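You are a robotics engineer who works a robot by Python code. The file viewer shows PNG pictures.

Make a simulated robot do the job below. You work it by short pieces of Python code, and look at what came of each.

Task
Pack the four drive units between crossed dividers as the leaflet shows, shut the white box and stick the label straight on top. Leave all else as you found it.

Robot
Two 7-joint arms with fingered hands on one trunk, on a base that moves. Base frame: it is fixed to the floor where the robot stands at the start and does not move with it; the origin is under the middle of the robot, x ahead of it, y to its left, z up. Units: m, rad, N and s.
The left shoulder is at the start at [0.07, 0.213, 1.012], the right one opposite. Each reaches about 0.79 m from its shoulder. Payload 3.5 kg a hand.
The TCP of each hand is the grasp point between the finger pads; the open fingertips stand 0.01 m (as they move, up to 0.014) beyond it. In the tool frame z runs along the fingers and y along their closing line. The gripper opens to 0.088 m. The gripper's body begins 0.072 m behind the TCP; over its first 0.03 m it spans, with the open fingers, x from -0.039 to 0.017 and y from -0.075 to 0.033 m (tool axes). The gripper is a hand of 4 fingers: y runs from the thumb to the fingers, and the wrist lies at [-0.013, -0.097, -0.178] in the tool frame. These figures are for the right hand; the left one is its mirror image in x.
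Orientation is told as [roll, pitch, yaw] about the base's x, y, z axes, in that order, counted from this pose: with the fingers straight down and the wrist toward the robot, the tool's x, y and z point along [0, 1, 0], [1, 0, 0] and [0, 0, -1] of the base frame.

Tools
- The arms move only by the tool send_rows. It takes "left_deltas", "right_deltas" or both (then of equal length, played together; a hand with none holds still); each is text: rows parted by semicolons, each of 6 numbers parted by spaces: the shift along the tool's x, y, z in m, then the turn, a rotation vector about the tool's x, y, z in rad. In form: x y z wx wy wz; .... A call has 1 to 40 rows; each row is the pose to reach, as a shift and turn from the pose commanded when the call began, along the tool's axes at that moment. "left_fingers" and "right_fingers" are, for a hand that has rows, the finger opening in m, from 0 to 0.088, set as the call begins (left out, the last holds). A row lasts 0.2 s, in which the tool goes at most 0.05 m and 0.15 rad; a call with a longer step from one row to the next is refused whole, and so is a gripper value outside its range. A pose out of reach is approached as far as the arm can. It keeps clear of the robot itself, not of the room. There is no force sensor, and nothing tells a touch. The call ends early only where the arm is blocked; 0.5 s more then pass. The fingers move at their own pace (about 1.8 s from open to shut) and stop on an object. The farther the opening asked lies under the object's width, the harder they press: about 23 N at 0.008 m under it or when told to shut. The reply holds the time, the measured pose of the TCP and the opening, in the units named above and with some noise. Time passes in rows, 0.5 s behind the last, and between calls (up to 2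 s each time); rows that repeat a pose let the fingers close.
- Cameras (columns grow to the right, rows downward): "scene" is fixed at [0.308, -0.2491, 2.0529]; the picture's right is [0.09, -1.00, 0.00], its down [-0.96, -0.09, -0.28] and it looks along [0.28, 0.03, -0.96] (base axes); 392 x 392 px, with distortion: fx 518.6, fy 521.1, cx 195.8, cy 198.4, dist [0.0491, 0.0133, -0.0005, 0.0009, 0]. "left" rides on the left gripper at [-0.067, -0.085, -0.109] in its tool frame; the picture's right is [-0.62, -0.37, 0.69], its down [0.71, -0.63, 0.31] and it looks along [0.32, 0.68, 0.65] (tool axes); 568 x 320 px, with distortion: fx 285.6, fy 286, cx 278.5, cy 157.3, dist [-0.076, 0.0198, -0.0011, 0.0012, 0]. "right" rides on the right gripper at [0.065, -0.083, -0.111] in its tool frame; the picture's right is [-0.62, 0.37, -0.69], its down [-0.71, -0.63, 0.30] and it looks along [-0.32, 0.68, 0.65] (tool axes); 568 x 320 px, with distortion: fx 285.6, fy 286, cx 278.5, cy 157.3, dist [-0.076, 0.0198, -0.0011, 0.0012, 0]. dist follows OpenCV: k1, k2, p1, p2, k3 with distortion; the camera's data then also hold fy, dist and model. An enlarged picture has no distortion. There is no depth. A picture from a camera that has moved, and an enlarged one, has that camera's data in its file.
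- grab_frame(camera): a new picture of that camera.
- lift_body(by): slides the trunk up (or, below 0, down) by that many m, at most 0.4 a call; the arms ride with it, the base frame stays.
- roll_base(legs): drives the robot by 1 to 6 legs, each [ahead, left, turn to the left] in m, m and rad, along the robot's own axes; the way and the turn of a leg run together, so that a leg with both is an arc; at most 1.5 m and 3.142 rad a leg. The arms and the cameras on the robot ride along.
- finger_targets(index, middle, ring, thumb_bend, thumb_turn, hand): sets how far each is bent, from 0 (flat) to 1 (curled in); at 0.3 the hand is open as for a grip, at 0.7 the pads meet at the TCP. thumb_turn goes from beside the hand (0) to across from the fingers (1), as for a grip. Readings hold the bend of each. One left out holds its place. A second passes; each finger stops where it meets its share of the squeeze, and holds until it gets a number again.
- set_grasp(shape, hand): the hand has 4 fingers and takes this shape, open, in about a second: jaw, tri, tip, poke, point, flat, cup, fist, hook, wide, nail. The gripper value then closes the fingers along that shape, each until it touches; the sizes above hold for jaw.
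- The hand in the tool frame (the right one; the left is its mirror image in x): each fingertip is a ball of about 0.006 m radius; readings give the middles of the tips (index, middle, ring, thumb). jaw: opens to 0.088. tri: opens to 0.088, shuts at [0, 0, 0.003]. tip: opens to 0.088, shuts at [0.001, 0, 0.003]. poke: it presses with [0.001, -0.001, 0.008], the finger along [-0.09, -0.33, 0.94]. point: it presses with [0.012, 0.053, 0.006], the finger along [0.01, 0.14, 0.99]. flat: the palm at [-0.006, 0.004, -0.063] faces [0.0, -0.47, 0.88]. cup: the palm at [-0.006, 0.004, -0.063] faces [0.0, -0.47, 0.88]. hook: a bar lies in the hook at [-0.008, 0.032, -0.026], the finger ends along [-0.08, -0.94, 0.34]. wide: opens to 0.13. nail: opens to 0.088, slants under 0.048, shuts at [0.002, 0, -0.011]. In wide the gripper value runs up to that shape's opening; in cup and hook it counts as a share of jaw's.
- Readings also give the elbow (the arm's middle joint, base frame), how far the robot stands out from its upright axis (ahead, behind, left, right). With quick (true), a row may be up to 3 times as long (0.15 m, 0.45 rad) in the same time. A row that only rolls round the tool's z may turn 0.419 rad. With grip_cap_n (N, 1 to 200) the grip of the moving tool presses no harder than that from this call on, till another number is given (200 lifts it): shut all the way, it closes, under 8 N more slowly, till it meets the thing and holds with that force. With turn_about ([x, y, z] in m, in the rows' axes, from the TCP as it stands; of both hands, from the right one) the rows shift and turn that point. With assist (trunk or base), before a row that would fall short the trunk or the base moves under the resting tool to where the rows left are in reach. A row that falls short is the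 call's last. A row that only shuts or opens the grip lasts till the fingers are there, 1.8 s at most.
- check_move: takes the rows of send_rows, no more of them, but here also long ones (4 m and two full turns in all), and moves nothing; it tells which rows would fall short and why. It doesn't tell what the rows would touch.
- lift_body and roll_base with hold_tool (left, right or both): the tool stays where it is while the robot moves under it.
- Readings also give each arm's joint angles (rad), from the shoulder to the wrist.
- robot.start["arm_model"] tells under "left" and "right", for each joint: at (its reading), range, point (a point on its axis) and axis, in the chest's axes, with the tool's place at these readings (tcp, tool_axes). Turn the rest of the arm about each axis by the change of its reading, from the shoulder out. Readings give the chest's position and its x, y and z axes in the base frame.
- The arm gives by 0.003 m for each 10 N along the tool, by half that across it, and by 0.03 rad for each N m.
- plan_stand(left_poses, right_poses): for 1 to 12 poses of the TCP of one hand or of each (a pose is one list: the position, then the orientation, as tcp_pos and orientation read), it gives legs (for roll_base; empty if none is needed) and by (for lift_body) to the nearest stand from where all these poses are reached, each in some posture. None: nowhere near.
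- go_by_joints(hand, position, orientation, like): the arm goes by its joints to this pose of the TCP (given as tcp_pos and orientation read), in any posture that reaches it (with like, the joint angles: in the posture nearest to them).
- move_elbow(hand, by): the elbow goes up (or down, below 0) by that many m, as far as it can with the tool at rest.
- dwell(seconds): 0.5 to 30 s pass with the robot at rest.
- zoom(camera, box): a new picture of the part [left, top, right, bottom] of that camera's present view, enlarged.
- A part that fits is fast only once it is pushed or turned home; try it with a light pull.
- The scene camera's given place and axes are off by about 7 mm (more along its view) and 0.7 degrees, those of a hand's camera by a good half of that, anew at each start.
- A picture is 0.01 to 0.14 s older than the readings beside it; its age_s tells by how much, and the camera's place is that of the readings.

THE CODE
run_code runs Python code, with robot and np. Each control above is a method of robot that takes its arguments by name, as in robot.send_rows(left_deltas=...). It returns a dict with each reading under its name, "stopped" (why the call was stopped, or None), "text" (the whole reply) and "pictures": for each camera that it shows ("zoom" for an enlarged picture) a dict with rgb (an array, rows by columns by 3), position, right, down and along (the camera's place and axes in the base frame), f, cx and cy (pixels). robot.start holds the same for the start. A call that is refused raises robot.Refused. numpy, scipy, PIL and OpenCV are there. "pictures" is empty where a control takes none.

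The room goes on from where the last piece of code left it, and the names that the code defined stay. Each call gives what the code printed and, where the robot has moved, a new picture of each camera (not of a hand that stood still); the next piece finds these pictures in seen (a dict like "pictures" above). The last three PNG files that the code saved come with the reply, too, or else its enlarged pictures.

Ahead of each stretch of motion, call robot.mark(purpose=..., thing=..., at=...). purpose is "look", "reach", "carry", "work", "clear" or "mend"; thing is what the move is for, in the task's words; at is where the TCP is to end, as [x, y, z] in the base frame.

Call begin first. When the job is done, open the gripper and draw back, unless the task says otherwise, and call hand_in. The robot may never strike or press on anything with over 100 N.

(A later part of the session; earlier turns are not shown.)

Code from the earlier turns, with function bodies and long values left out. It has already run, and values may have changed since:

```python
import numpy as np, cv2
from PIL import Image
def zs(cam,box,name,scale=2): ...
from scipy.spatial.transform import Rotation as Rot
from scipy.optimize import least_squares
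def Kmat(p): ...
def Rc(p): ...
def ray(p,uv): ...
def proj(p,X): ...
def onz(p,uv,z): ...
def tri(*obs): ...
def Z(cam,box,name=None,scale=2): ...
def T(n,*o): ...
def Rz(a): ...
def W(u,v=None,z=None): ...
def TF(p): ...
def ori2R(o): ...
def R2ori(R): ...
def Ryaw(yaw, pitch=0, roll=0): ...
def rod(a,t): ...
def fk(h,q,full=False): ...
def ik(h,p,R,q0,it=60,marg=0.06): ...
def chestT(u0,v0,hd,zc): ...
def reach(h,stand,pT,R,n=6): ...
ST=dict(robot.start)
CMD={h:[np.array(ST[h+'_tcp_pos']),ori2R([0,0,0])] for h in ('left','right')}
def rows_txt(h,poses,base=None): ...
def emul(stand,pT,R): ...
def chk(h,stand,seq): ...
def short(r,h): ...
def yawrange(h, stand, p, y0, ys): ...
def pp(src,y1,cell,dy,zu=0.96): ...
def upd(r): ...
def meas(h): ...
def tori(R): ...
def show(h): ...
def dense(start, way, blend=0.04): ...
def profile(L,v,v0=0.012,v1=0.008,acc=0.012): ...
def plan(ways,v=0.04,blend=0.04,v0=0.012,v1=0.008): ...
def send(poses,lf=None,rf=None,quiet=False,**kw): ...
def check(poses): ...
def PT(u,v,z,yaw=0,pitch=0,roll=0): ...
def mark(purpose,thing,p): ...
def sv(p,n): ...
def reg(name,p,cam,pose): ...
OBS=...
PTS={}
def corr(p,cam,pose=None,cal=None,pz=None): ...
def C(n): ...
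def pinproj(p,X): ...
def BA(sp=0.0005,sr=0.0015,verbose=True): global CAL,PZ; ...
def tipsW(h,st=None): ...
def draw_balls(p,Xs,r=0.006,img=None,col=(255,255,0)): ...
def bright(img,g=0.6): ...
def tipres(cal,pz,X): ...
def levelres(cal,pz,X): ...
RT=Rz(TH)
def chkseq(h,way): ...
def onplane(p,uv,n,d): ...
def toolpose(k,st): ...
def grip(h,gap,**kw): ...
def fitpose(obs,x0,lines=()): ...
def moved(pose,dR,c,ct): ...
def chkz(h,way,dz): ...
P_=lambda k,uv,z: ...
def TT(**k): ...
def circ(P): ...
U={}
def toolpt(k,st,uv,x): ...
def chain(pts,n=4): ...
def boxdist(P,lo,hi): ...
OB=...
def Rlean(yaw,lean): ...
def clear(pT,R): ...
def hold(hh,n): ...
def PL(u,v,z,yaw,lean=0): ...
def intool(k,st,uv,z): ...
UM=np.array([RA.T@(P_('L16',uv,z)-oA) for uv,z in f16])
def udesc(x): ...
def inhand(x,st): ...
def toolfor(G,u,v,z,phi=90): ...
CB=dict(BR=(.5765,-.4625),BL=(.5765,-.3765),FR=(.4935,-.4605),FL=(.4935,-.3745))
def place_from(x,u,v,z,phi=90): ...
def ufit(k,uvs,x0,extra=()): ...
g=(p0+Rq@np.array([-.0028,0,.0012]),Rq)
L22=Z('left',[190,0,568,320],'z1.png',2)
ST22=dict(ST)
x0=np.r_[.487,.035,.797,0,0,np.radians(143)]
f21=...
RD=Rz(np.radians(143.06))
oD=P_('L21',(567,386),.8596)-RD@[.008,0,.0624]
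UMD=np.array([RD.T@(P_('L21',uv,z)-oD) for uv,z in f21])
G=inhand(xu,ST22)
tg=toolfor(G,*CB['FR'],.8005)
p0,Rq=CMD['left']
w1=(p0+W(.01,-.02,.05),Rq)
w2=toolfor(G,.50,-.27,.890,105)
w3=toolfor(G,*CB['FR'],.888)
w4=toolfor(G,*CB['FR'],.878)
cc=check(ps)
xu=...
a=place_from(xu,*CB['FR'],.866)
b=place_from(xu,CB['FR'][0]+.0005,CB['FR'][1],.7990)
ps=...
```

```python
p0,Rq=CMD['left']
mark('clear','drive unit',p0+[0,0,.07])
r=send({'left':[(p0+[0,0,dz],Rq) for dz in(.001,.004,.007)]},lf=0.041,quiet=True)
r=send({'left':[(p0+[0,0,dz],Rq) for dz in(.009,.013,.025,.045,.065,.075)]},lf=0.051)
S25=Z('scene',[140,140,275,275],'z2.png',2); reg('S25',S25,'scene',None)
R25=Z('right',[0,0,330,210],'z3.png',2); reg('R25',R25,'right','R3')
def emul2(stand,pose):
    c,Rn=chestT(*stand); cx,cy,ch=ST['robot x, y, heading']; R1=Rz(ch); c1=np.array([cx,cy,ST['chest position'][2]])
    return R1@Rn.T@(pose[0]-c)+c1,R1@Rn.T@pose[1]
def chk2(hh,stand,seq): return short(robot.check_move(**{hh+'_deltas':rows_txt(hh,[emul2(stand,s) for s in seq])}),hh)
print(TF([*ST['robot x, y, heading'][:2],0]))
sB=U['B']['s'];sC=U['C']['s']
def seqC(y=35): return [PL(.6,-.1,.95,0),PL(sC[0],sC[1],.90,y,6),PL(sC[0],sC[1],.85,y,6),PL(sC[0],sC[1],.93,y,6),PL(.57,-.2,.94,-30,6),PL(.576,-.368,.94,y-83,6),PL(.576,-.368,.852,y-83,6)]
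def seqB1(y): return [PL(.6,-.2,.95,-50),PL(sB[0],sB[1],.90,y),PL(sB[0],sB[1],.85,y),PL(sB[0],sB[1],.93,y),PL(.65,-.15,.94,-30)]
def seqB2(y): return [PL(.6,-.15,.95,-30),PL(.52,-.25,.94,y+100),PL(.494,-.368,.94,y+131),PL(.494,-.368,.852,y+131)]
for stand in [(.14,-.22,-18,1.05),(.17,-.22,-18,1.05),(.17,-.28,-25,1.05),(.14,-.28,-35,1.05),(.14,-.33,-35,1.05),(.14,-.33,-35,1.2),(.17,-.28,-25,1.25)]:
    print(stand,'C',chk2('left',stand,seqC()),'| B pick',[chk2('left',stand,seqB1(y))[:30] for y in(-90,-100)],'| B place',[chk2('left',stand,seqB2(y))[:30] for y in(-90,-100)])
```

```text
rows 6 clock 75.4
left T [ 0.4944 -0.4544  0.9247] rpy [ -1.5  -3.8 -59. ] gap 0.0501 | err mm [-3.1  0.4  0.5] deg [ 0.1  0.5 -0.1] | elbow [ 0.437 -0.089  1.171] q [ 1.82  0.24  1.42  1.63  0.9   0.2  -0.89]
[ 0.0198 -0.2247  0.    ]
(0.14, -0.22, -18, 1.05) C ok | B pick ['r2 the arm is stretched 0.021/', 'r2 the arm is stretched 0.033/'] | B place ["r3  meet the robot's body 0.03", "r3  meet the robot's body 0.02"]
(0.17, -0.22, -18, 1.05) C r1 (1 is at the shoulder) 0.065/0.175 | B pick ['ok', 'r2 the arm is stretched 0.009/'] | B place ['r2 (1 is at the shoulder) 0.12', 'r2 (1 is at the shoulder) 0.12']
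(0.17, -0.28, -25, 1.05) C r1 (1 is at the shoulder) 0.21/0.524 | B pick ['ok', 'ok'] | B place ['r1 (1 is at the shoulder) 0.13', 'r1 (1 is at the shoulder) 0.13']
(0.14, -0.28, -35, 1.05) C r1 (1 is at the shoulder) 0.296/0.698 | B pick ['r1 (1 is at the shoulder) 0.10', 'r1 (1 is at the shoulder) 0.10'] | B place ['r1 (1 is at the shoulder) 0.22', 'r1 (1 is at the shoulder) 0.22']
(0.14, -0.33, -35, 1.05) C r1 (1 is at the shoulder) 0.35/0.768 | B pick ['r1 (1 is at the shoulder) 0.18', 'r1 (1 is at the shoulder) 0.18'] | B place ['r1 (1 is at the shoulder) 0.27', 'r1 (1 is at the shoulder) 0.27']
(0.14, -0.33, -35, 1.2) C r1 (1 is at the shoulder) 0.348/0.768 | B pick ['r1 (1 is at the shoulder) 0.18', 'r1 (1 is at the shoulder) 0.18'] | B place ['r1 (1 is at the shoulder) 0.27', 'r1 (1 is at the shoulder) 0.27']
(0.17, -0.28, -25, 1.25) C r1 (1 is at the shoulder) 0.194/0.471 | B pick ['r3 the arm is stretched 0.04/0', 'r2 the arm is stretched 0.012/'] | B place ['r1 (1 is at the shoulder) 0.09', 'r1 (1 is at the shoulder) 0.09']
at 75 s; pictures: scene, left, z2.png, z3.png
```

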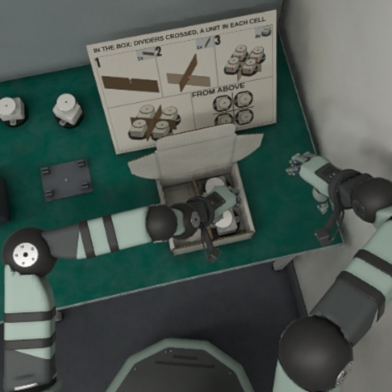

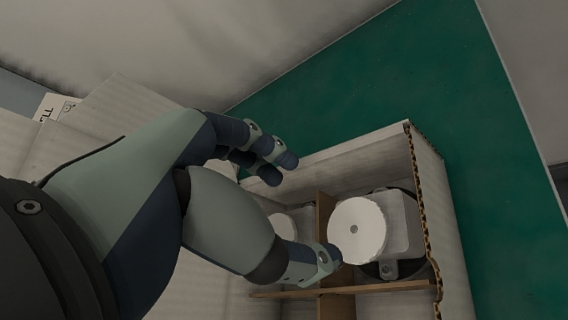

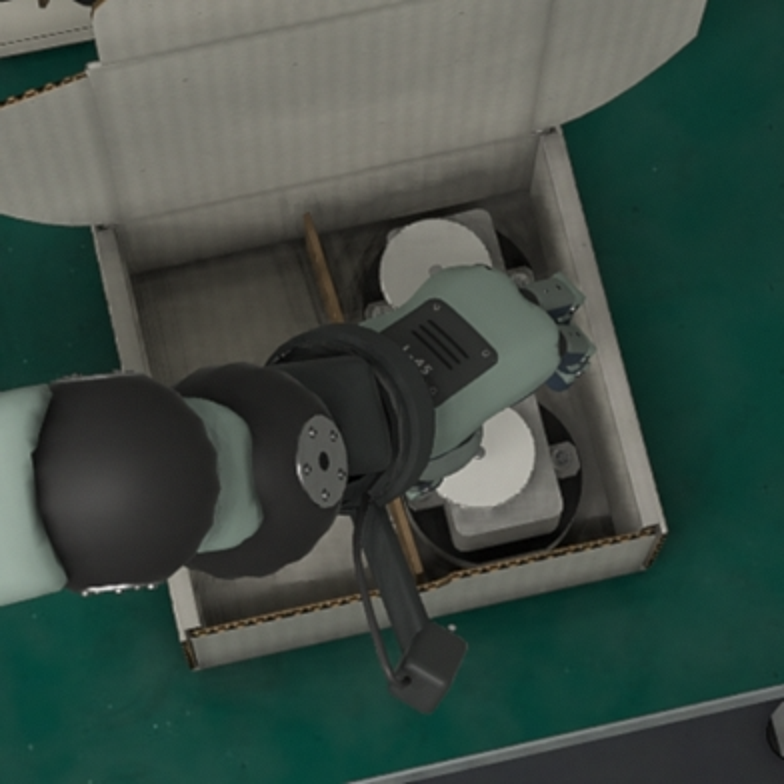

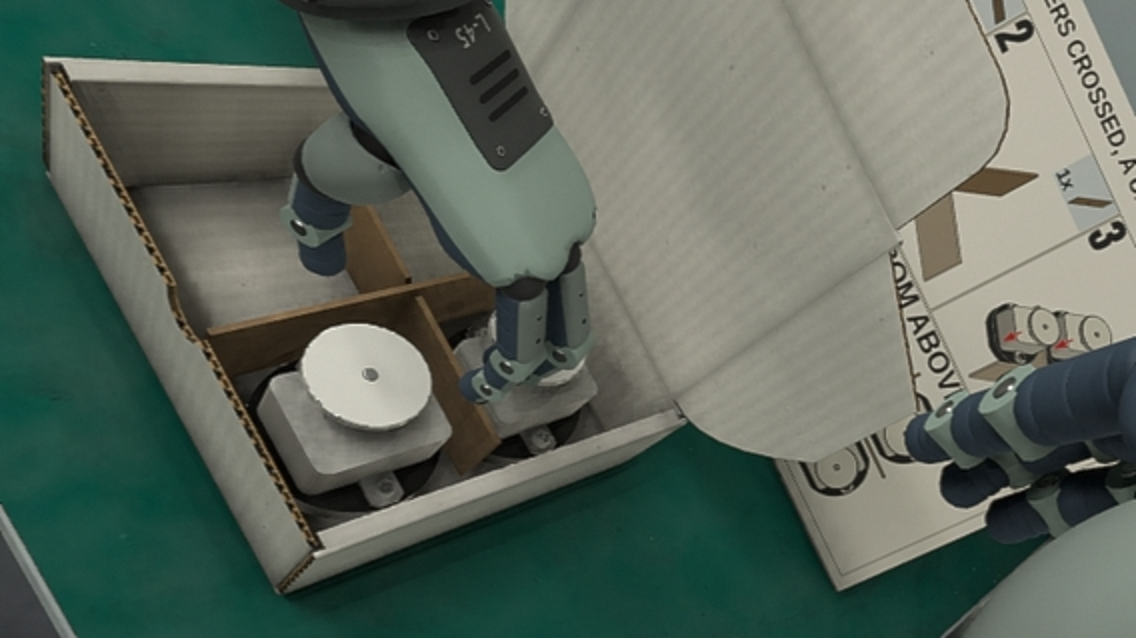

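```python
def seqC(y=35): return [PL(.8,-.05,.95,10),PL(sC[0],sC[1],.90,y,5),PL(sC[0],sC[1],.85,y,5),PL(sC[0],sC[1],.93,y,5),PL(.66,-.14,.94,-20,5),PL(.57,-.25,.94,y-83,5),PL(.576,-.368,.94,y-83,5),PL(.576,-.368,.852,y-83,5),PL(.576,-.368,.92,y-83,5),PL(.57,-.22,.92,-60)]
def seqB1(y): return [PL(sB[0]-.02,sB[1],.90,y),PL(sB[0],sB[1],.85,y),PL(sB[0],sB[1],.88,y),PL(.75,-.15,.94,-40)]
def seqB2(y): return [PL(.66,-.2,.95,-30),PL(.52,-.27,.94,y+100),PL(.494,-.368,.94,y+131),PL(.494,-.368,.852,y+131)]
for stand in [(.17,-.22,-17.3,1.10),(.18,-.22,-17.3,1.10),(.17,-.2,-17.3,1.06),(.18,-.2,-17.3,1.10),(.19,-.22,-17.3,1.10)]:
    print(stand,'C+B',[chk2('left',stand,seqC()+seqB1(y))[:45] for y in(-85,-95)])
for stand in [(.10,-.3,-17.3,1.10),(.07,-.3,-17.3,1.10),(.10,-.33,-10,1.10),(.07,-.26,-17.3,1.10),(.05,-.3,-10,1.10)]:
    print(stand,'B place',[chk2('left',stand,seqB2(y))[:45] for y in(-85,-95)])
```

```text
(0.17, -0.22, -17.3, 1.1) C+B ['ok', 'r12 the arm is stretched 0.014/0.0']
(0.18, -0.22, -17.3, 1.1) C+B ['ok', 'ok']
(0.17, -0.2, -17.3, 1.06) C+B ['ok', 'r12 the arm is stretched 0.008/0.0']
(0.18, -0.2, -17.3, 1.1) C+B ['ok', 'ok']
(0.19, -0.22, -17.3, 1.1) C+B ['r6 (1 is at the shoulder) 0.07/0.227', 'r6 (1 is at the shoulder) 0.07/0.227']
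(0.1, -0.3, -17.3, 1.1) B place ['ok', 'ok']
(0.07, -0.3, -17.3, 1.1) B place ['ok', 'ok']
(0.1, -0.33, -10, 1.1) B place ['ok', 'ok']
(0.07, -0.26, -17.3, 1.1) B place ["r3  meet the robot's body 0.009/0.052", 'ok']
(0.05, -0.3, -10, 1.1) B place ["r3  meet the robot's body 0.008/0.052", 'ok']
at 75 s; pictures: scene
```

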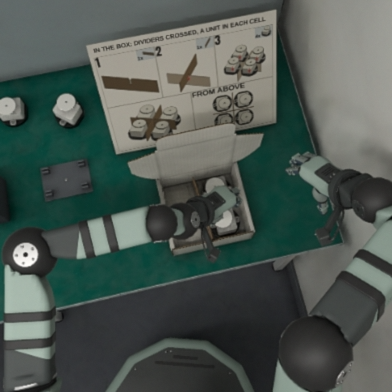

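```python
dT=np.array([.16,.015,0]); dB=W(dT)
pre=PL(sC[0]-.005-dT[0],sC[1]-dT[1],.925,35,4)
ps=plan({'left':[PL(.52,-.24,.935,-35,0),pre]},v=0.042,v0=0.015,v1=0.01,blend=0.06)
cc=check(ps);print(cc)
if cc==['ok']:
    mark('reach','drive unit',W(sC[0],sC[1],.85))
    r=send(ps,lf=0.06)
    S26=Z('scene',[140,140,275,275],'z2.png',3); reg('S26',S26,'scene',None)
    L26=Z('left',[190,0,568,320],None,2); reg('L26',L26,'left','L26'); ST26=dict(ST)
    hd=ST['robot x, y, heading'][2]; leg=Rz(hd).T@dB
    before={hh:meas(hh) for hh in CMD}
    r=upd(robot.roll_base(legs=[[float(leg[0]),float(leg[1]),0.0]])); print(r['stopped'],ST['robot x, y, heading'],TF([*ST['robot x, y, heading'][:2],0]))
    def rebase(before):
        for hh in CMD:
            p1,R1=meas(hh); dy=Rot.from_matrix(R1@before[hh][1].T).as_rotvec()[2]; dRz=Rz(dy)
            CMD[hh]=[p1+dRz@(CMD[hh][0]-before[hh][0]),dRz@CMD[hh][1]]; show(hh)
    rebase(before)
    L27=Z('left',[190,0,568,320],'z1.png',2); reg('L27',L27,'left','L27'); ST27=dict(ST)
```

```text
['ok']
rows 17 clock 79.3
left T [ 0.7341 -0.01    0.9242] rpy [ 4.   0.1 34.7] gap 0.0642 | err mm [ 1.2  1.4 -0.8] deg [-0.1  0.1 -0.3] | elbow [0.425 0.017 1.192] q [ 2.    0.57  0.88  1.05  1.26  0.11 -0.25]
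None [0.2321, -0.1476, 0.006] [ 0.1763 -0.2111  0.    ]
left T [0.8915 0.0039 0.923 ] rpy [ 4.1  0.3 34.7] gap 0.0642 | err mm [ 1.2  1.4 -0.8] deg [-0.1  0.3 -0.3] | elbow [0.586 0.032 1.194] q [ 2.    0.57  0.88  1.05  1.26  0.11 -0.25]
right T [ 0.6136 -0.5811  1.1098] rpy [ 0.   0.2 20.8] gap 0.0873 | err mm [ 0.8 -0.1 -0.9] deg [-0.1  0.2 -0.1] | elbow [ 0.338 -0.46   1.352] q [ 2.65 -0.13 -0.71  1.53 -1.23 -0.46 -0.17]
at 81 s; pictures: scene, right, left, z2.png, z1.png
```

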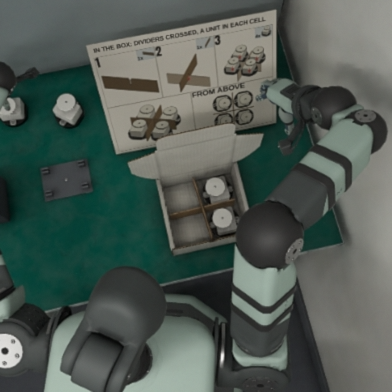

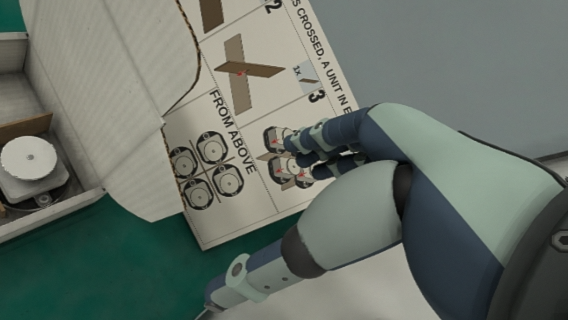

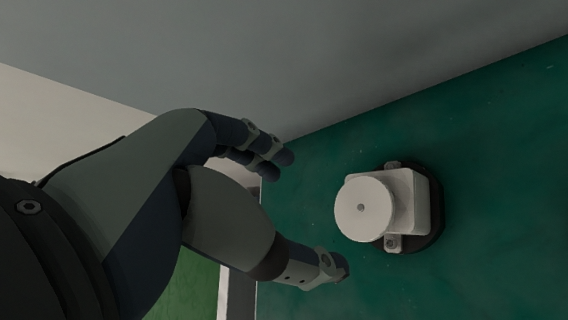

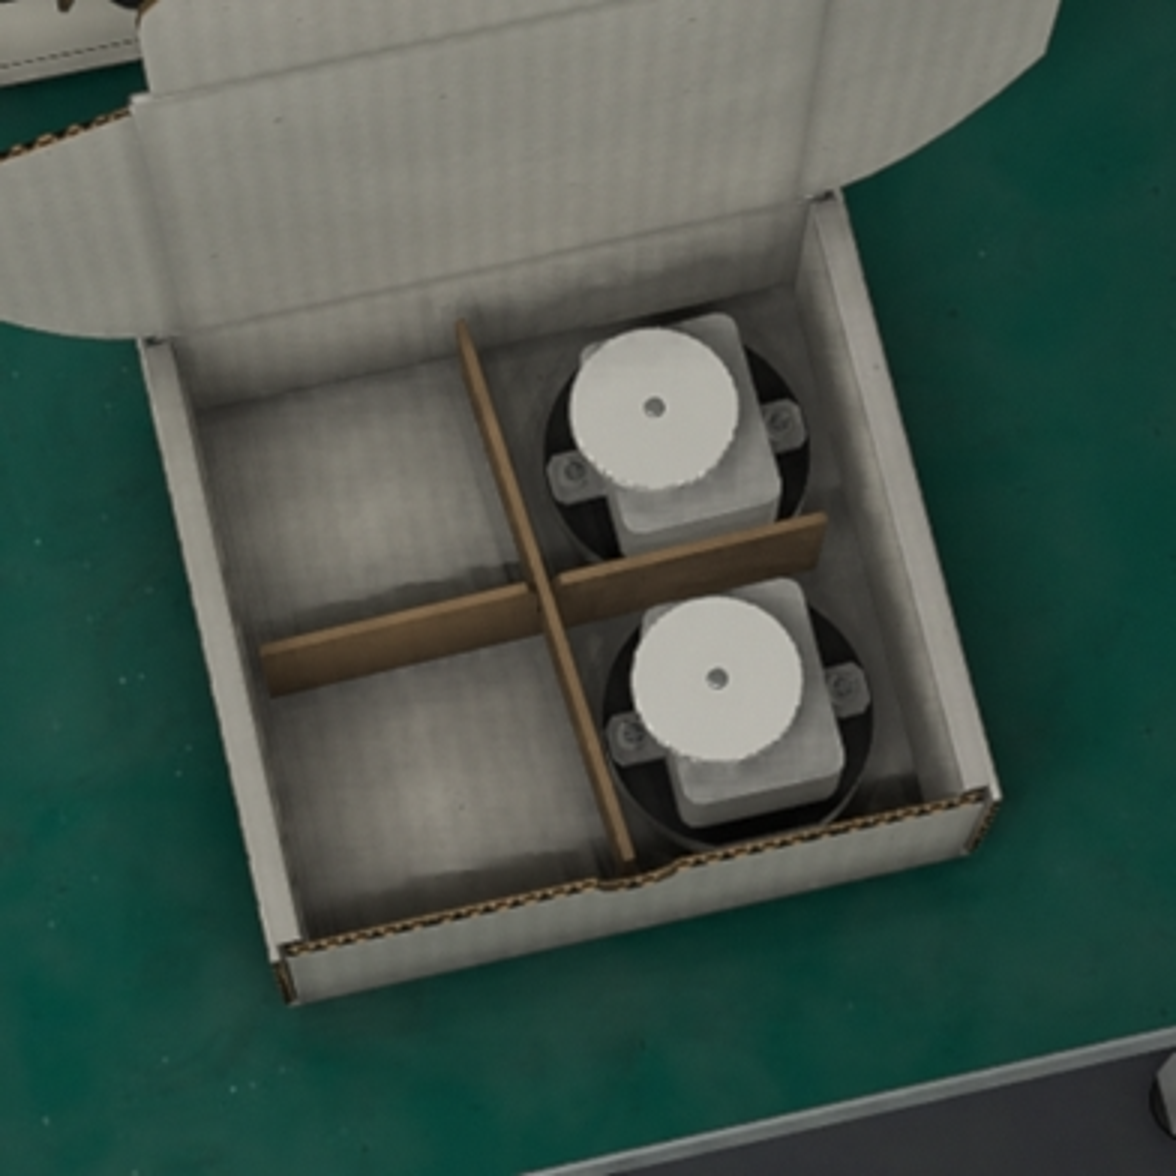

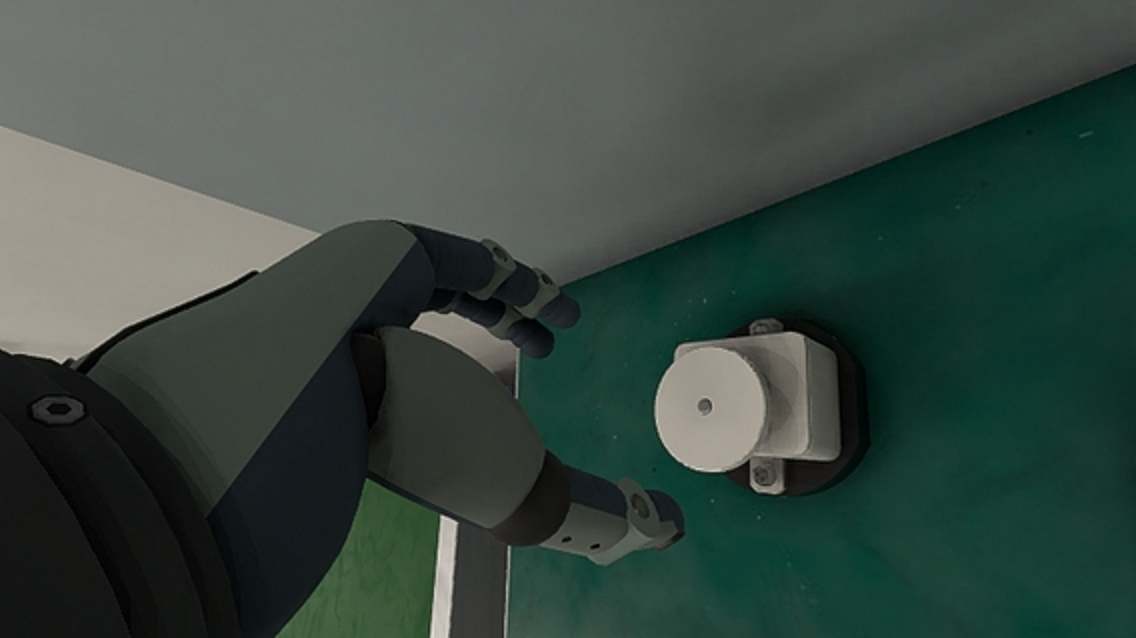

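```python
s=P_('L27',(705,406),.8596); d=P_('L27',(763,475),.8157)-P_('L27',(763,326),.8157); phiC=np.degrees(np.arctan2(d[1],d[0])); print(s,phiC,np.linalg.norm(d))
for n,uv in dict(L=(262,650),R=(824,516),far=(461,321),near=(627,858)).items(): print(n,P_('S26',uv,.8505))
print('D',P_('S26',(717,677),.863),P_('S26',(631,734),.819),P_('S26',(843,685),.819))
err=meas('left')[0]-CMD['left'][0]
yawC=-47+(phiC-90)
g=PL(s[0],s[1],.8492,yawC,4); g=(g[0]-err*[1,1,0],g[1])
ps=plan({'left':[(g[0]+[0,0,.04],g[1]),g]},v=0.022,v0=0.012,v1=0.004,blend=0.01)
cc=check(ps);print(cc,yawC)
if cc==['ok']:
    mark('reach','drive unit',g[0]); r=send(ps); print(ST['left_fingertips'])
    L28=Z('left',[190,0,568,320],'z1.png',2); reg('L28',L28,'left','L28'); ST28=dict(ST)
```

```text
[0.898  0.0032 0.8596] 173.1505077408184 0.06289581432759898
L [ 0.5351 -0.3356  0.8505]
R [ 0.5373 -0.4938  0.8505]
far [ 0.6149 -0.4094  0.8505]
near [ 0.4565 -0.4189  0.8505]
D [ 0.4968 -0.4531  0.863 ] [ 0.4967 -0.4304  0.819 ] [ 0.497  -0.4912  0.819 ]
['ok'] 36.1505077408184
rows 5 clock 82.7
left T [0.8964 0.0019 0.8505] rpy [ 3.8 -0.1 35.6] gap 0.0643 | err mm [-0.4  0.1  1.3] deg [-0.1 -0.1 -0.5] | elbow [0.595 0.02  1.156] q [ 1.84  0.54  0.85  1.    1.14  0.15 -0.18]
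[[-0.0062, 0.0369, 0.0043], [0.0079, 0.0346, 0.0032], [0.021, -0.0056, -0.0469], [0.0, -0.0367, 0.0029]]
at 83 s; pictures: scene, left, z1.png
```

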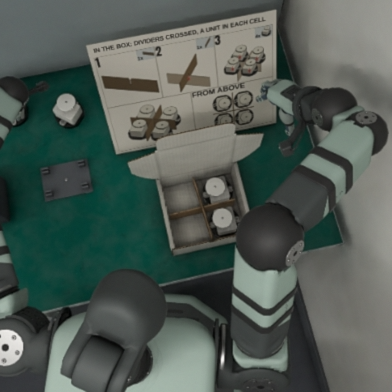

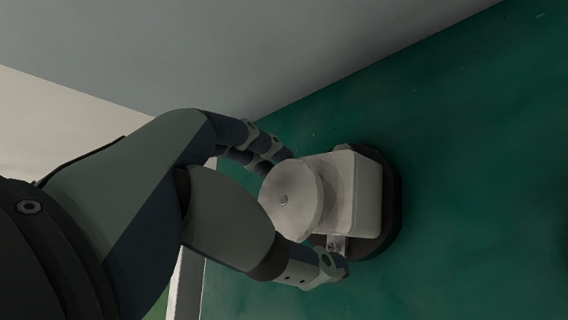

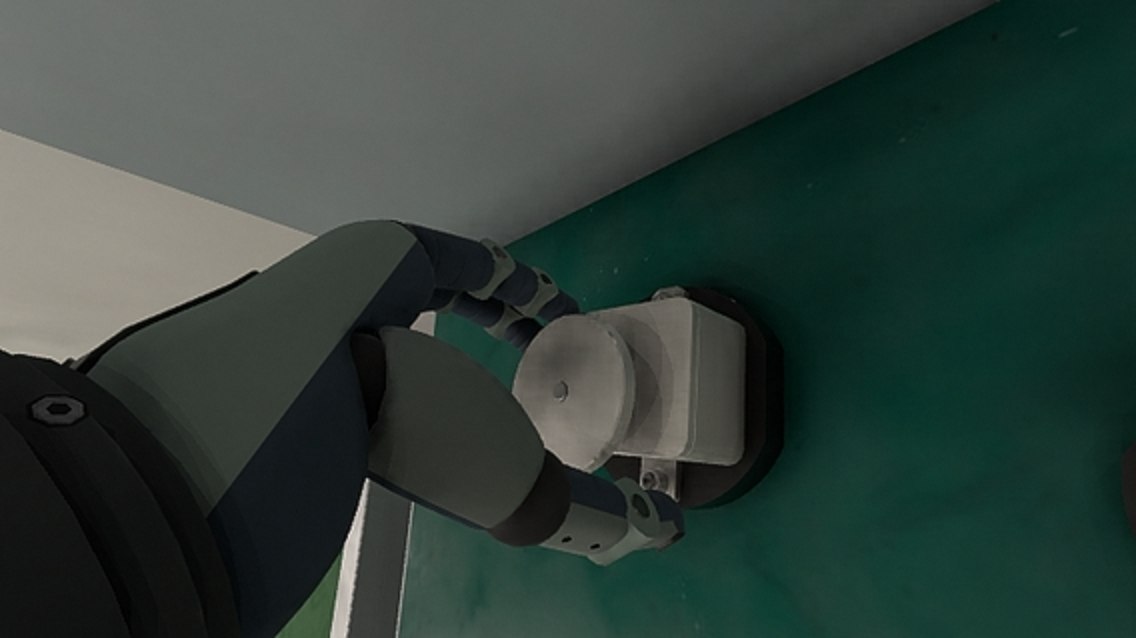

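```python
it=intool('L28',ST28,(560,391),.8596); print(it)
p0,Rq=CMD['left']
if np.abs(it[1][:2]).max()>.0015:
    g=(p0+Rq@np.array([it[1][0],it[1][1],0]),Rq); send({'left':[g]},quiet=True)
grip('left',0.022,grip_cap_n=14)
mark('carry','drive unit',W(.577,-.368,.852))
p0,Rq=CMD['left']
ps=plan({'left':[(p0+W(-.004,0,.03),Rq)]},v=0.012,v0=0.004,v1=0.01)
r=send(ps); print(ST['left_fingertips'])
L29=Z('left',[190,0,568,320],'z1.png',2); reg('L29',L29,'left','L29'); ST29=dict(ST)
```

```text
(array([0.8996, 0.0028, 0.8596]), array([-0.0005,  0.0031, -0.0092]))
clock 84.6 None
left T [0.8996 0.0025 0.8523] rpy [ 3.6 -0.3 35.5] gap 0.0341 | err mm [ 0.1 -0.8  3.1] deg [-0.1 -0.5 -0.6] | elbow [0.591 0.019 1.152] q [ 1.83  0.53  0.85  0.98  1.13  0.14 -0.19]
[[-0.0072, 0.0212, 0.0026], [0.008, 0.0183, 0.002], [0.0208, -0.0053, -0.0503], [-0.0006, -0.0213, 0.001]] [0.56, 0.6, 0.98, 0.54, 1.0]
rows 4 clock 86.4
left T [0.8947 0.0023 0.8796] rpy [ 4.1  0.3 35.5] gap 0.0297 | err mm [-0.9 -0.9  0.4] deg [-0.1  0.4 -0.6] | elbow [0.592 0.025 1.172] q [ 1.91  0.55  0.85  1.02  1.19  0.12 -0.2 ]
[[-0.0072, 0.0206, 0.0024], [0.0072, 0.0165, 0.0019], [0.0212, -0.0036, -0.0551], [0.0006, -0.0199, 0.002]]
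at 86 s; pictures: scene, left, z1.png
```

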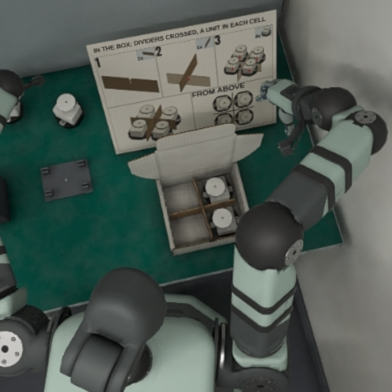

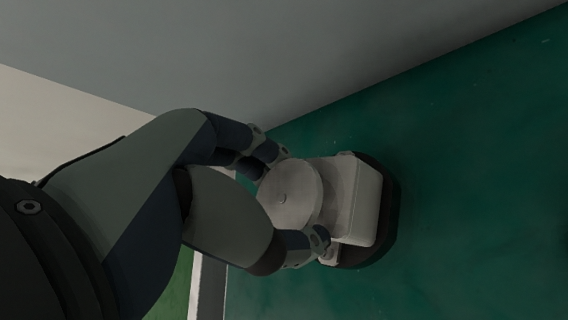

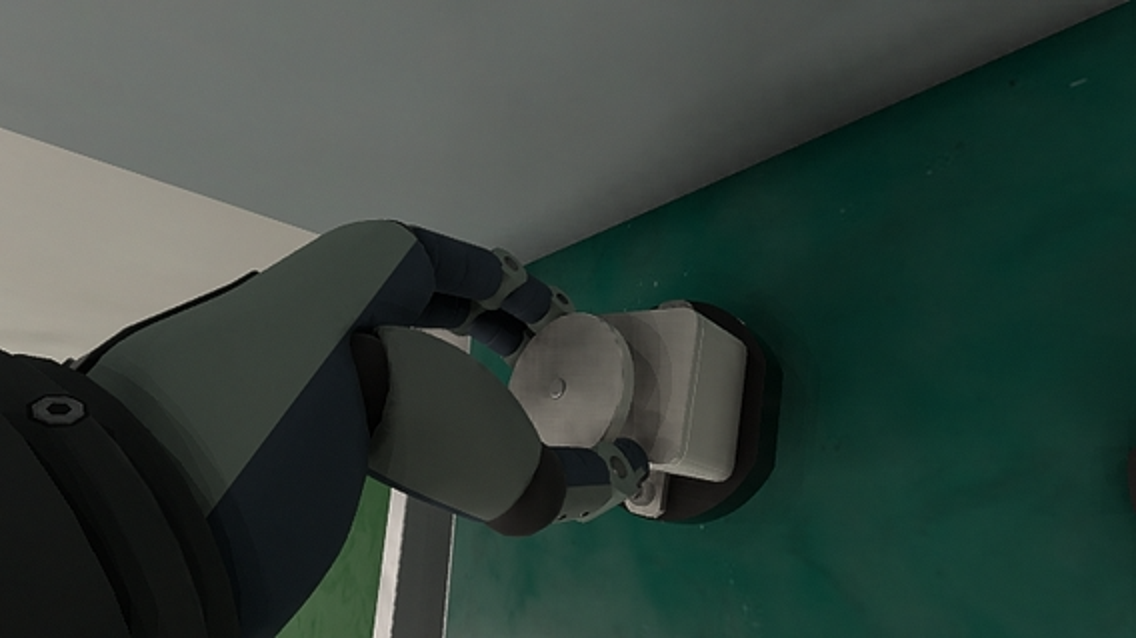

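```python
f28=[((560,391),.8596),((650,481),.8155),((689,298),.837),((690,452),.837),((741,461),.807),((782,443),.7972),((783,350),.7972),((744,326),.807)]
RC_=Rz(np.radians(phiC)); oC=P_('L28',(560,391),.8596)-RC_@[.008,0,.0624]
UMC=np.array([RC_.T@(P_('L28',uv,z)-oC) for uv,z in f28]); print(UMC)
xu=fitpose([('L29',m,uv) for m,uv in zip(UMC,[(558,389),(637,497),(694,311),(676,462),(728,479),(773,466),(781,373),(745,347)])],np.r_[oC+[0,0,.03],0,0,np.radians(phiC)]); udesc(xu)
def unitwire():
    t=np.linspace(0,2*np.pi,60); L=[]
    for z in(.0624,.058): L.append(np.c_[.008+.0228*np.cos(t),.0228*np.sin(t),z+0*t])
    for z in(0,.0098): L.append(np.c_[.0382*np.cos(t),np.clip(.0382*np.sin(t),-.035,.035),z+0*t])
    for z in(.0398,.0098): L.append(np.array([(.0225,.0285,z),(-.0225,.0285,z),(-.0225,-.0285,z),(.0225,-.0285,z),(.0225,.0285,z)]))
    return L
def overlay(k,polys,name,g=0.6,col=(255,255,0)):
    p=C(k); im=bright(p['rgb'],g).copy()
    for P in polys: cv2.polylines(im,[(pinproj(p,P)*16).round().astype(np.int32)],False,col,1,cv2.LINE_AA,4)
    Image.fromarray(im).save(name)
def uw(x): return [W(x[:3])+P@(RT@Rot.from_rotvec(x[3:]).as_matrix()).T for P in unitwire()]
L29z=Z('left',[240,135,410,290],None,2); reg('L29z',L29z,'left','L29'); overlay('L29z',uw(xu),'z1.png')
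G=inhand(xu,ST29); print(G[0])
tg=toolfor(G,.5775,-.3765,.8005); print(TF(tg[0]),tori(tg[1]),clear(TF(tg[0]),tg[1]))
```

```text
[[ 0.008  -0.      0.0624]
 [ 0.0302 -0.0006  0.0183]
 [-0.0223  0.0253  0.0398]
 [ 0.0205  0.0282  0.0398]
 [ 0.0208  0.0261  0.0098]
 [ 0.014   0.034   0.    ]
 [-0.015   0.034   0.    ]
 [-0.0213  0.0259  0.0098]]
res [-1.5  0.   0.  -5.3 -1.6  0.3  2.7 -0.4  1.5  0.7 -0.8  0.3  0.5  1.5 -0.2 -0.1]
pos [0.8986 0.0047 0.8239] rot deg [  9.36  -0.59 170.57]
base [0.8986 0.0047 0.8239] up [ 0.1081 -0.0156  0.994 ] tilt 6.3 phi 170.8 shaft [0.8975 0.005  0.8868]
[-0.0043  0.0049  0.0555]
[ 0.5744 -0.3669  0.8555] [ -0.2199  -4.1832 -45.1219] (np.float64(-0.0012467412531422806), 'left')
at 86 s; pictures: z1.png
```

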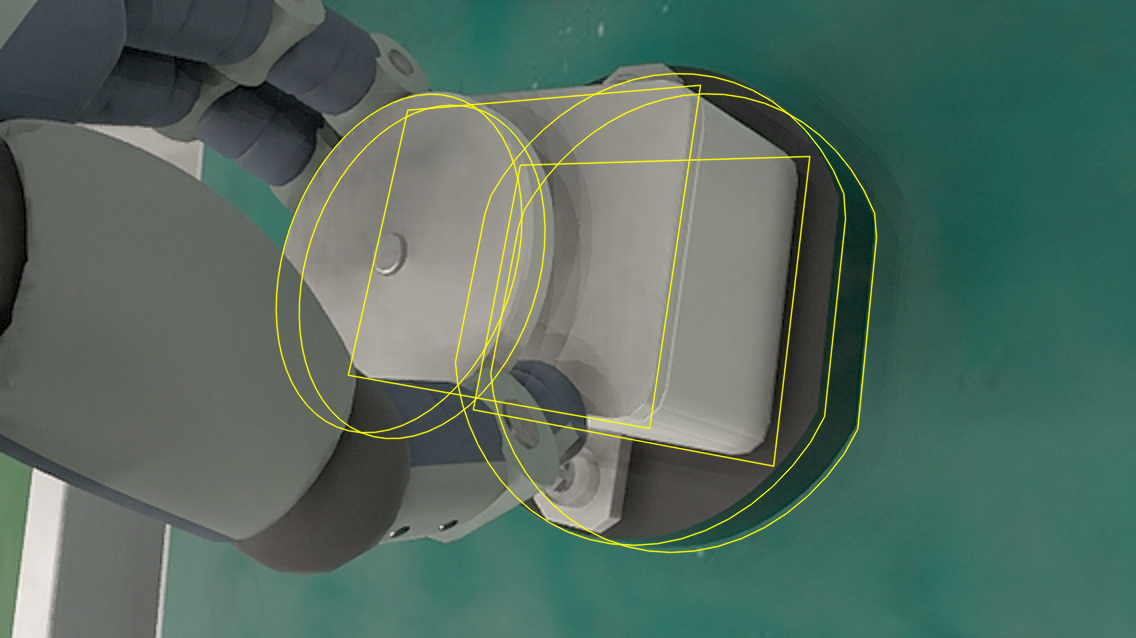

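```python
def fitunit(obs,x0,st,prior=True):
    tp=np.array(st['left_tcp_pos']);tR=ori2R(st['left_orientation'])
    def res(x):
        R=RT@Rot.from_rotvec(x[3:]).as_matrix(); t=W(x[:3]); o=[(pinproj(C(k),t+R@np.array(m))-uv)/1.5 for k,m,uv in obs]
        if prior: s=tR.T@(t+R@[.008,0,.0624]-tp); o.append([s[1]/.0007,(s[2]+.0105)/.001])
        return np.concatenate(o)
    s=least_squares(res,x0,loss='soft_l1',f_scale=2,x_scale=1e-3); print('res',res(s.x).round(1)); udesc(s.x); return s.x
f29=[(558,389),(637,497),(694,311),(676,462),(728,479),(773,466),(781,373),(745,347)]
xu=fitunit([('L29',m,uv) for m,uv in zip(UMC,f29)],xu,ST29)
G=inhand(xu,ST29); print(G[0])
p0,Rq=CMD['left']
w1=(p0+W(-.05,-.02,.045),Rq); w2=toolfor(G,.66,-.14,.888,115); w2b=toolfor(G,.572,-.22,.89,92); w3=toolfor(G,.574,-.372,.888); w4=toolfor(G,.575,-.372,.879)
print([clear(TF(w[0]),w[1]) for w in(w2b,w3,w4)])
ps=plan({'left':[w1,w2,w2b,w3,w4]},v=0.032,v0=0.01,v1=0.004,blend=0.04)
print(min(clear(TF(w[0]),w[1])[0] for w in ps['left']))
cc=check(ps);print(cc)
if cc==['ok']:
    mark('carry','drive unit',toolfor(G,.577,-.378,.8005)[0])
    r=send(ps); print(ST['left_fingertips'])
    L30=Z('left',[190,0,568,320],'z1.png',2); reg('L30',L30,'left','L30'); ST30=dict(ST)
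    S30=Z('scene',[140,140,275,275],'z2.png',2); reg('S30',S30,'scene',None)
    R30=Z('right',[0,0,250,220],'z3.png',2); reg('R30',R30,'right','R30')
```

```text
res [-1.5  0.3 -0.8 -1.9 -0.3 -0.8  3.9  0.6  1.6  1.2 -0.1  0.6 -0.1  0.6 -0.6 -0.6  2.1  0.4]
base [0.8979 0.0039 0.8267] up [ 0.1044 -0.0445  0.9935] tilt 6.5 phi 171.7 shaft [0.8966 0.0023 0.8896]
[-0.0044  0.0039  0.0527]
[(np.float64(0.02658095191677879), 'lid'), (np.float64(-0.0005520880759297062), 'lid'), (np.float64(-0.001552088075929707), 'lid')]
-0.001552088075929707
['row 15, 16, 17 (row 15: joint 4 at its end (1 is at the shoulder); short by 0.011 m and 0.035 rad; another posture of the arm reaches the last pose; with assist the robot looks for a place from which the rows are in reach)']
at 86 s; pictures: scene
```

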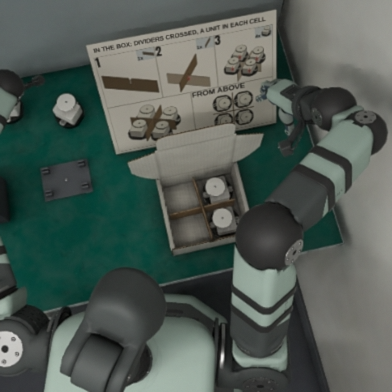

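```python
def leanback(pose,deg,pivot):
    dR=RT@Rot.from_rotvec([0,-np.radians(deg),0]).as_matrix()@RT.T; return moved(pose,dR,W(pivot),W(pivot))
for phi2,ph in((100,75),(90,65),(80,60)):
    w2=toolfor(G,.68,-.14,.888,phi2); w2b=toolfor(G,.575,-.235,.89,ph)
    w3=leanback(toolfor(G,.574,-.372,.888,88),2,(.574,-.372,.888)); w4=leanback(toolfor(G,.5755,-.372,.879,88),2,(.5755,-.372,.879))
    ps=plan({'left':[w1,w2,w2b,w3,w4]},v=0.032,v0=0.01,v1=0.004,blend=0.035)
    cc=check(ps)
    ub=np.array([TF(p+R@G[0]) for p,R in ps['left']])
    print(phi2,ph,cc[0][:90],min(clear(TF(w[0]),w[1])[0] for w in ps['left']),'unit-lid',(boxdist(ub+[0,0,.005],*OB['lid'])-.0385).min())
    if cc==['ok']:break
```

```text
100 75 ok -0.0014345126617949996 unit-lid 0.0059999999999998735
at 86 s; pictures: scene
```

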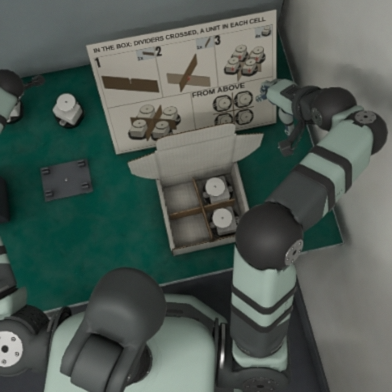

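```python
w2b=toolfor(G,.568,-.24,.89,72)
w3=leanback(toolfor(G,.571,-.372,.888,87),2,(.571,-.372,.888)); w4=leanback(toolfor(G,.575,-.372,.879,88),2,(.575,-.372,.879))
ps=plan({'left':[w1,w2,w2b,w3,w4]},v=0.03,v0=0.01,v1=0.004,blend=0.035)
cc=check(ps); cl=[round(clear(TF(w[0]),w[1])[0]*1e3) for w in ps['left']]; print(cc,cl)
if cc==['ok'] and min(cl)>=0:
    mark('carry','drive unit',toolfor(G,.577,-.378,.8005)[0])
    r=send(ps); print(ST['left_fingertips'])
    L30=Z('left',[190,0,568,320],'z1.png',2); reg('L30',L30,'left','L30'); ST30=dict(ST)
    S30=Z('scene',[140,140,275,275],'z2.png',2); reg('S30',S30,'scene',None)
    R30=Z('right',[0,0,250,220],'z3.png',2); reg('R30',R30,'right','R30')
```

```text
['ok'] [245, 232, 214, 200, 189, 169, 151, 136, 124, 115, 110, 109, 111, 115, 121, 126, 100, 69, 40, 17, 5, 4, 4, 5, 5, 4, 1]
rows 27 clock 92.9
left T [ 0.5695 -0.3595  0.9328] rpy [  0.1  -4.2 -48.3] gap 0.0306 | err mm [-3.4  3.7  1.6] deg [ 0.2  0.  -0.3] | elbow [ 0.535 -0.064  1.285] q [ 2.32  0.2   1.06  2.22  0.78  0.32 -0.14]
[[-0.0072, 0.0206, 0.0024], [0.0068, 0.016, 0.0025], [0.0212, -0.0036, -0.0551], [0.0006, -0.0199, 0.002]]
at 93 s; pictures: scene, left, z1.png, z2.png, z3.png
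```

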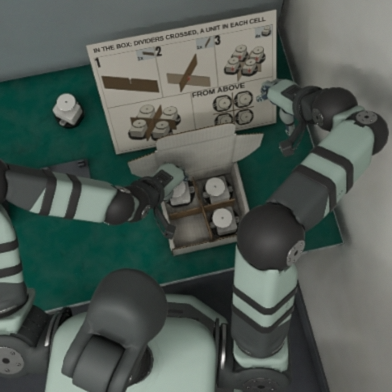

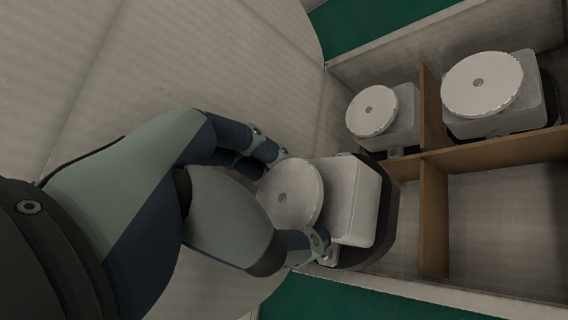

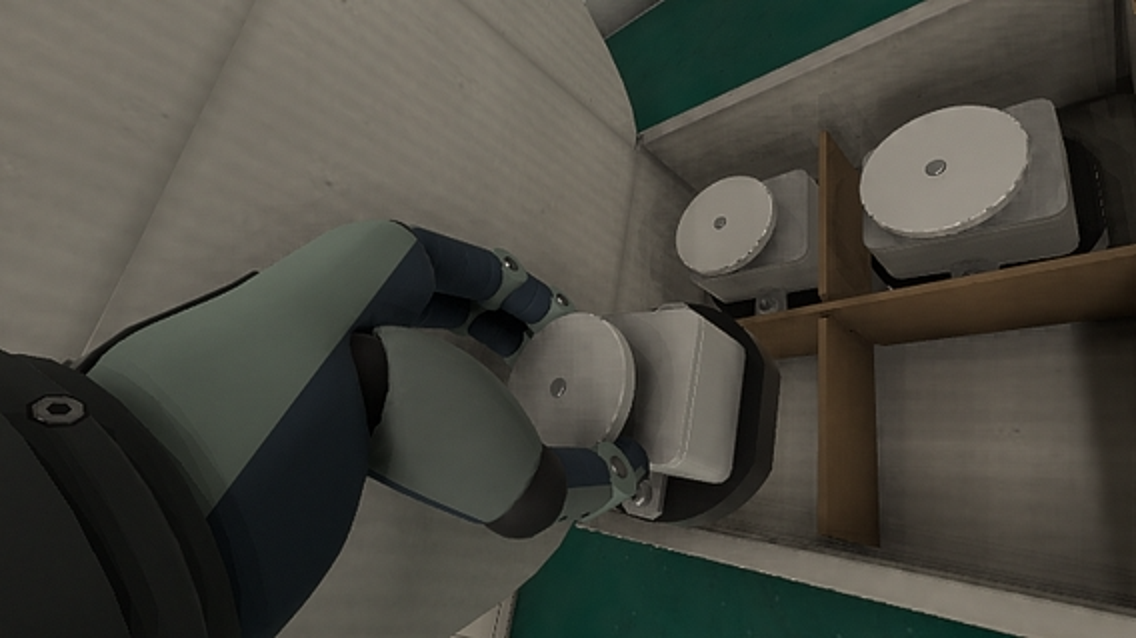

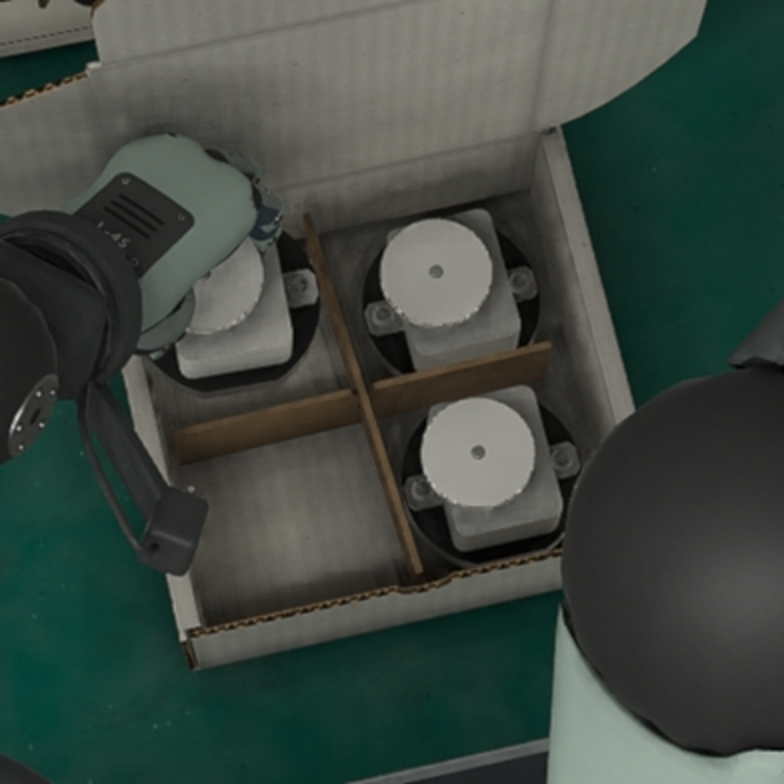

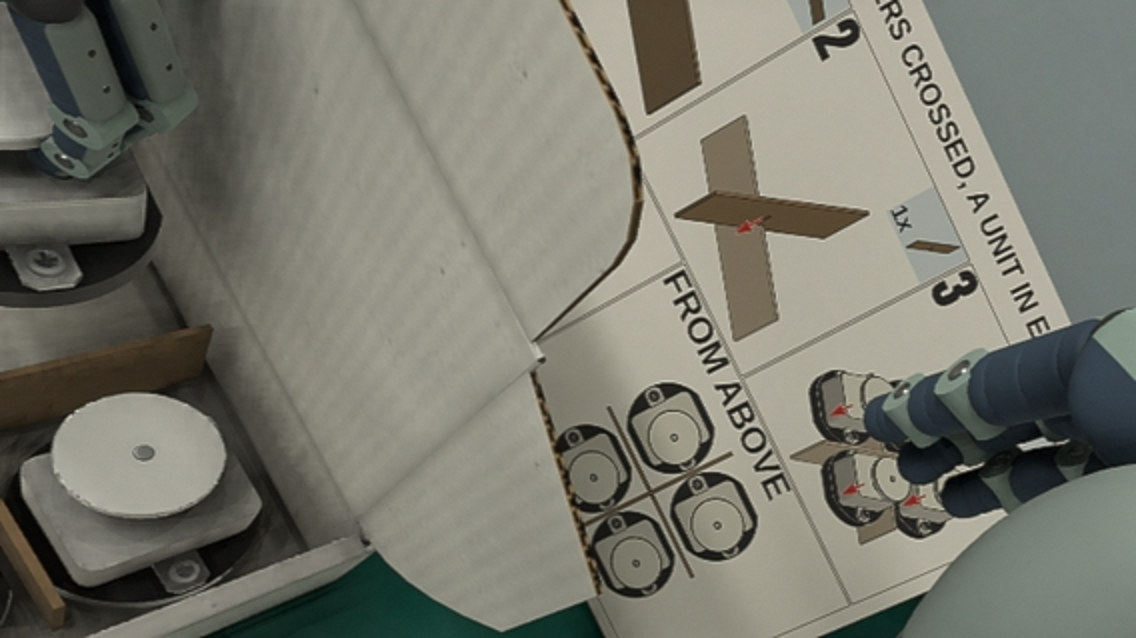

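```python
OBS['sA2']=dict(S30=(436,271),L30=(719,222),R30=(143,452)); OBS['sD2']=dict(S30=(478,452),L30=(935,167))
OBS['bBRt'].update(L30=(638,137),R30=(374,549)); OBS['lidR']['R30']=(545,359); OBS['wRt']['R30']=(600,597); OBS['wRc']['R30']=(501,632); OBS['bBLt']['L30']=(573,527)
sd=BA(sp=0.001,sr=0.003)
for n in ['sA2','sD2','bBRt','bBLt','bFRt','bFLt','lidR','lidL','wRt','wRc','wLt','wLc']: print(n,TF(PTS[n]))
obs=[('L30',m,uv) for m,uv in zip(UMC,[(558,387),(641,495),(698,313),(674,467),(727,481),(770,468),(780,373),(744,348)])]+[('S30',(-.0304,0,.0183),(301,287)),('R30',(-.0304,0,.0183),(43,262)),('S30',UMC[5],(211,395)),('S30',UMC[6],(283,379))]
xu=fitunit(obs,[.572,-.368,.88,0,0,np.pi/2],ST30,prior=False)
print('d2 far',P_('S30',(307,214),.8505),P_('R30',(211,326),.8505),'d2 near',P_('S30',(418,572),.8505),'d1L',P_('S30',(176,433),.8505),P_('L30',(822,531),.8505))
print('left wall inner',P_('L30',(800,543),.872),P_('L30',(1000,573),.872),P_('S30',(113,228),.872),P_('S30',(200,625),.872))
overlay('S30',uw(xu),'z1.png')
```

```text
scene [1.8 1.8 9.7] [ 0.06 -0.15  0.68] sd [2.4 2.8 1.9] [0.13 0.12 0.1 ]
left [-5.7  0.6 -3.7] [-0.37 -0.15 -0.25] sd [0.4 0.4 0.8] [0.12 0.12 0.11]
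right [-1.3  1.6  2.4] [-0.28 -0.21 -0.37] sd [0.5 0.5 0.8] [0.14 0.13 0.13]
L0 [-0.4  0.9  0.5] [-0.04 -0.13  0.16]
L1 [0.8 0.3 0.1] [0.02 0.02 0.03]
L14 [-0.4 -1.2 -0.1] [ 0.02 -0.09 -0.02]
L2 [ 0.5 -0.4 -0.5] [0.07 0.07 0.01]
L3 [-1.2 -0.6 -0.1] [-0.07  0.02 -0.04]
L30 [ 0.3 -0.4  0.1] [ 0.09  0.03 -0.09]
L5 [ 0.4 -0.1  0.2] [-0.09  0.08 -0.15]
L6 [ 0.   0.9 -0.9] [-0.05 -0.04 -0.02]
R0 [ 0.1 -0.1  0.2] [-0.15  0.09  0.01]
R1 [0.4 0.4 0.5] [ 0.01 -0.04 -0.11]
R2 [-1.1 -0.3 -0. ] [ 0.06 -0.03  0.09]
R3 [ 0.5  0.1 -0.8] [-0.01 -0.05 -0.02]
R30 [-1.   0.4 -0.5] [-0.03 -0.08 -0.08]
rms 0.8105903636169458 []
sA2 [ 0.5745 -0.4547  0.8643]
sD2 [ 0.4961 -0.4531  0.8646]
bBRt [ 0.6226 -0.518   0.8716]
bBLt [ 0.6233 -0.321   0.8721]
bFRt [ 0.4463 -0.517   0.8719]
bFLt [ 0.4468 -0.3206  0.8715]
lidR [ 0.6231 -0.5053  1.042 ]
lidL [ 0.6234 -0.3332  1.0426]
wRt [ 0.6226 -0.5676  1.0125]
wRc [ 0.6206 -0.5671  0.9458]
wLt [ 0.6225 -0.2718  1.0133]
wLc [ 0.6221 -0.2717  0.9451]
res [-0.   2.9 -3.9 -2.  -2.5  0.1  5.  -1.6  0.8 -0.5 -0.1 -0.9 -0.7  1.4 -0.6 -0.3  0.9  0.1  0.1  0.9 -2.   1.9 -2.5  4.7]
base [ 0.5725 -0.3676  0.8799] up [-0.0458  0.0162  0.9988] tilt 2.8 phi 86.7 shaft [ 0.5701 -0.3586  0.9421]
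d2 far [ 0.6154 -0.4094  0.8505] [ 0.6157 -0.4086  0.8505] d2 near [ 0.4569 -0.4191  0.8505] d1L [ 0.5354 -0.3363  0.8505] [ 0.5347 -0.3366  0.8505]
left wall inner [ 0.5323 -0.3315  0.872 ] [ 0.4868 -0.3333  0.872 ] [ 0.6202 -0.3293  0.872 ] [ 0.4512 -0.329   0.872 ]
at 93 s; pictures: z1.png
```

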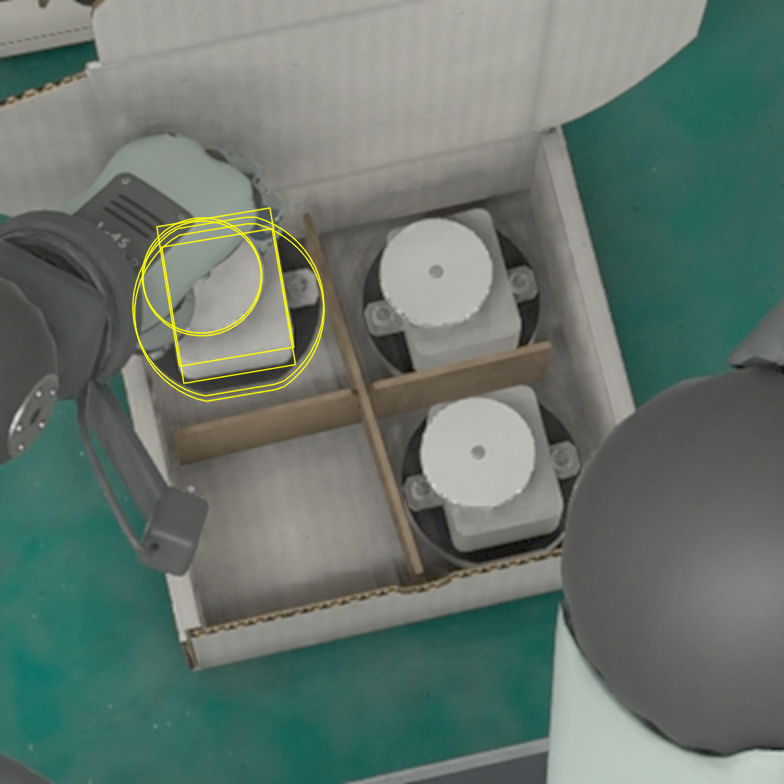

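```python
p0,Rq=CMD['left']
a=(p0+W(.002,-.0042,-.004),Rq); b=(p0+W(.002,-.0036,-.022),Rq); c_=(p0+W(.002,-.0034,-.047),Rq)
ps=plan({'left':[a,b,c_]},v=0.008,v0=0.005,v1=0.005,blend=0.002)
r=send(ps); print(ST['left_fingertips'])
L31=Z('left',[190,0,568,320],'z1.png',2); reg('L31',L31,'left','L31'); ST31=dict(ST)
S31=Z('scene',[150,155,230,235],'z2.png',2); reg('S31',S31,'scene',None)
R31=Z('right',[0,0,250,220],'z3.png',2); reg('R31',R31,'right','R30')
```

```text
rows 7 clock 94.6
left T [ 0.5724 -0.3624  0.8854] rpy [  0.1  -4.2 -48.3] gap 0.03 | err mm [-2.6  4.2  1.2] deg [ 0.2  0.  -0.3] | elbow [ 0.553 -0.08   1.257] q [ 2.18  0.15  1.    2.19  0.75  0.46 -0.18]
[[-0.0072, 0.0206, 0.0024], [0.0068, 0.016, 0.0025], [0.0212, -0.0036, -0.0551], [-0.001, -0.0213, 0.0019]]
at 95 s; pictures: scene, left, z1.png, z2.png, z3.png
```

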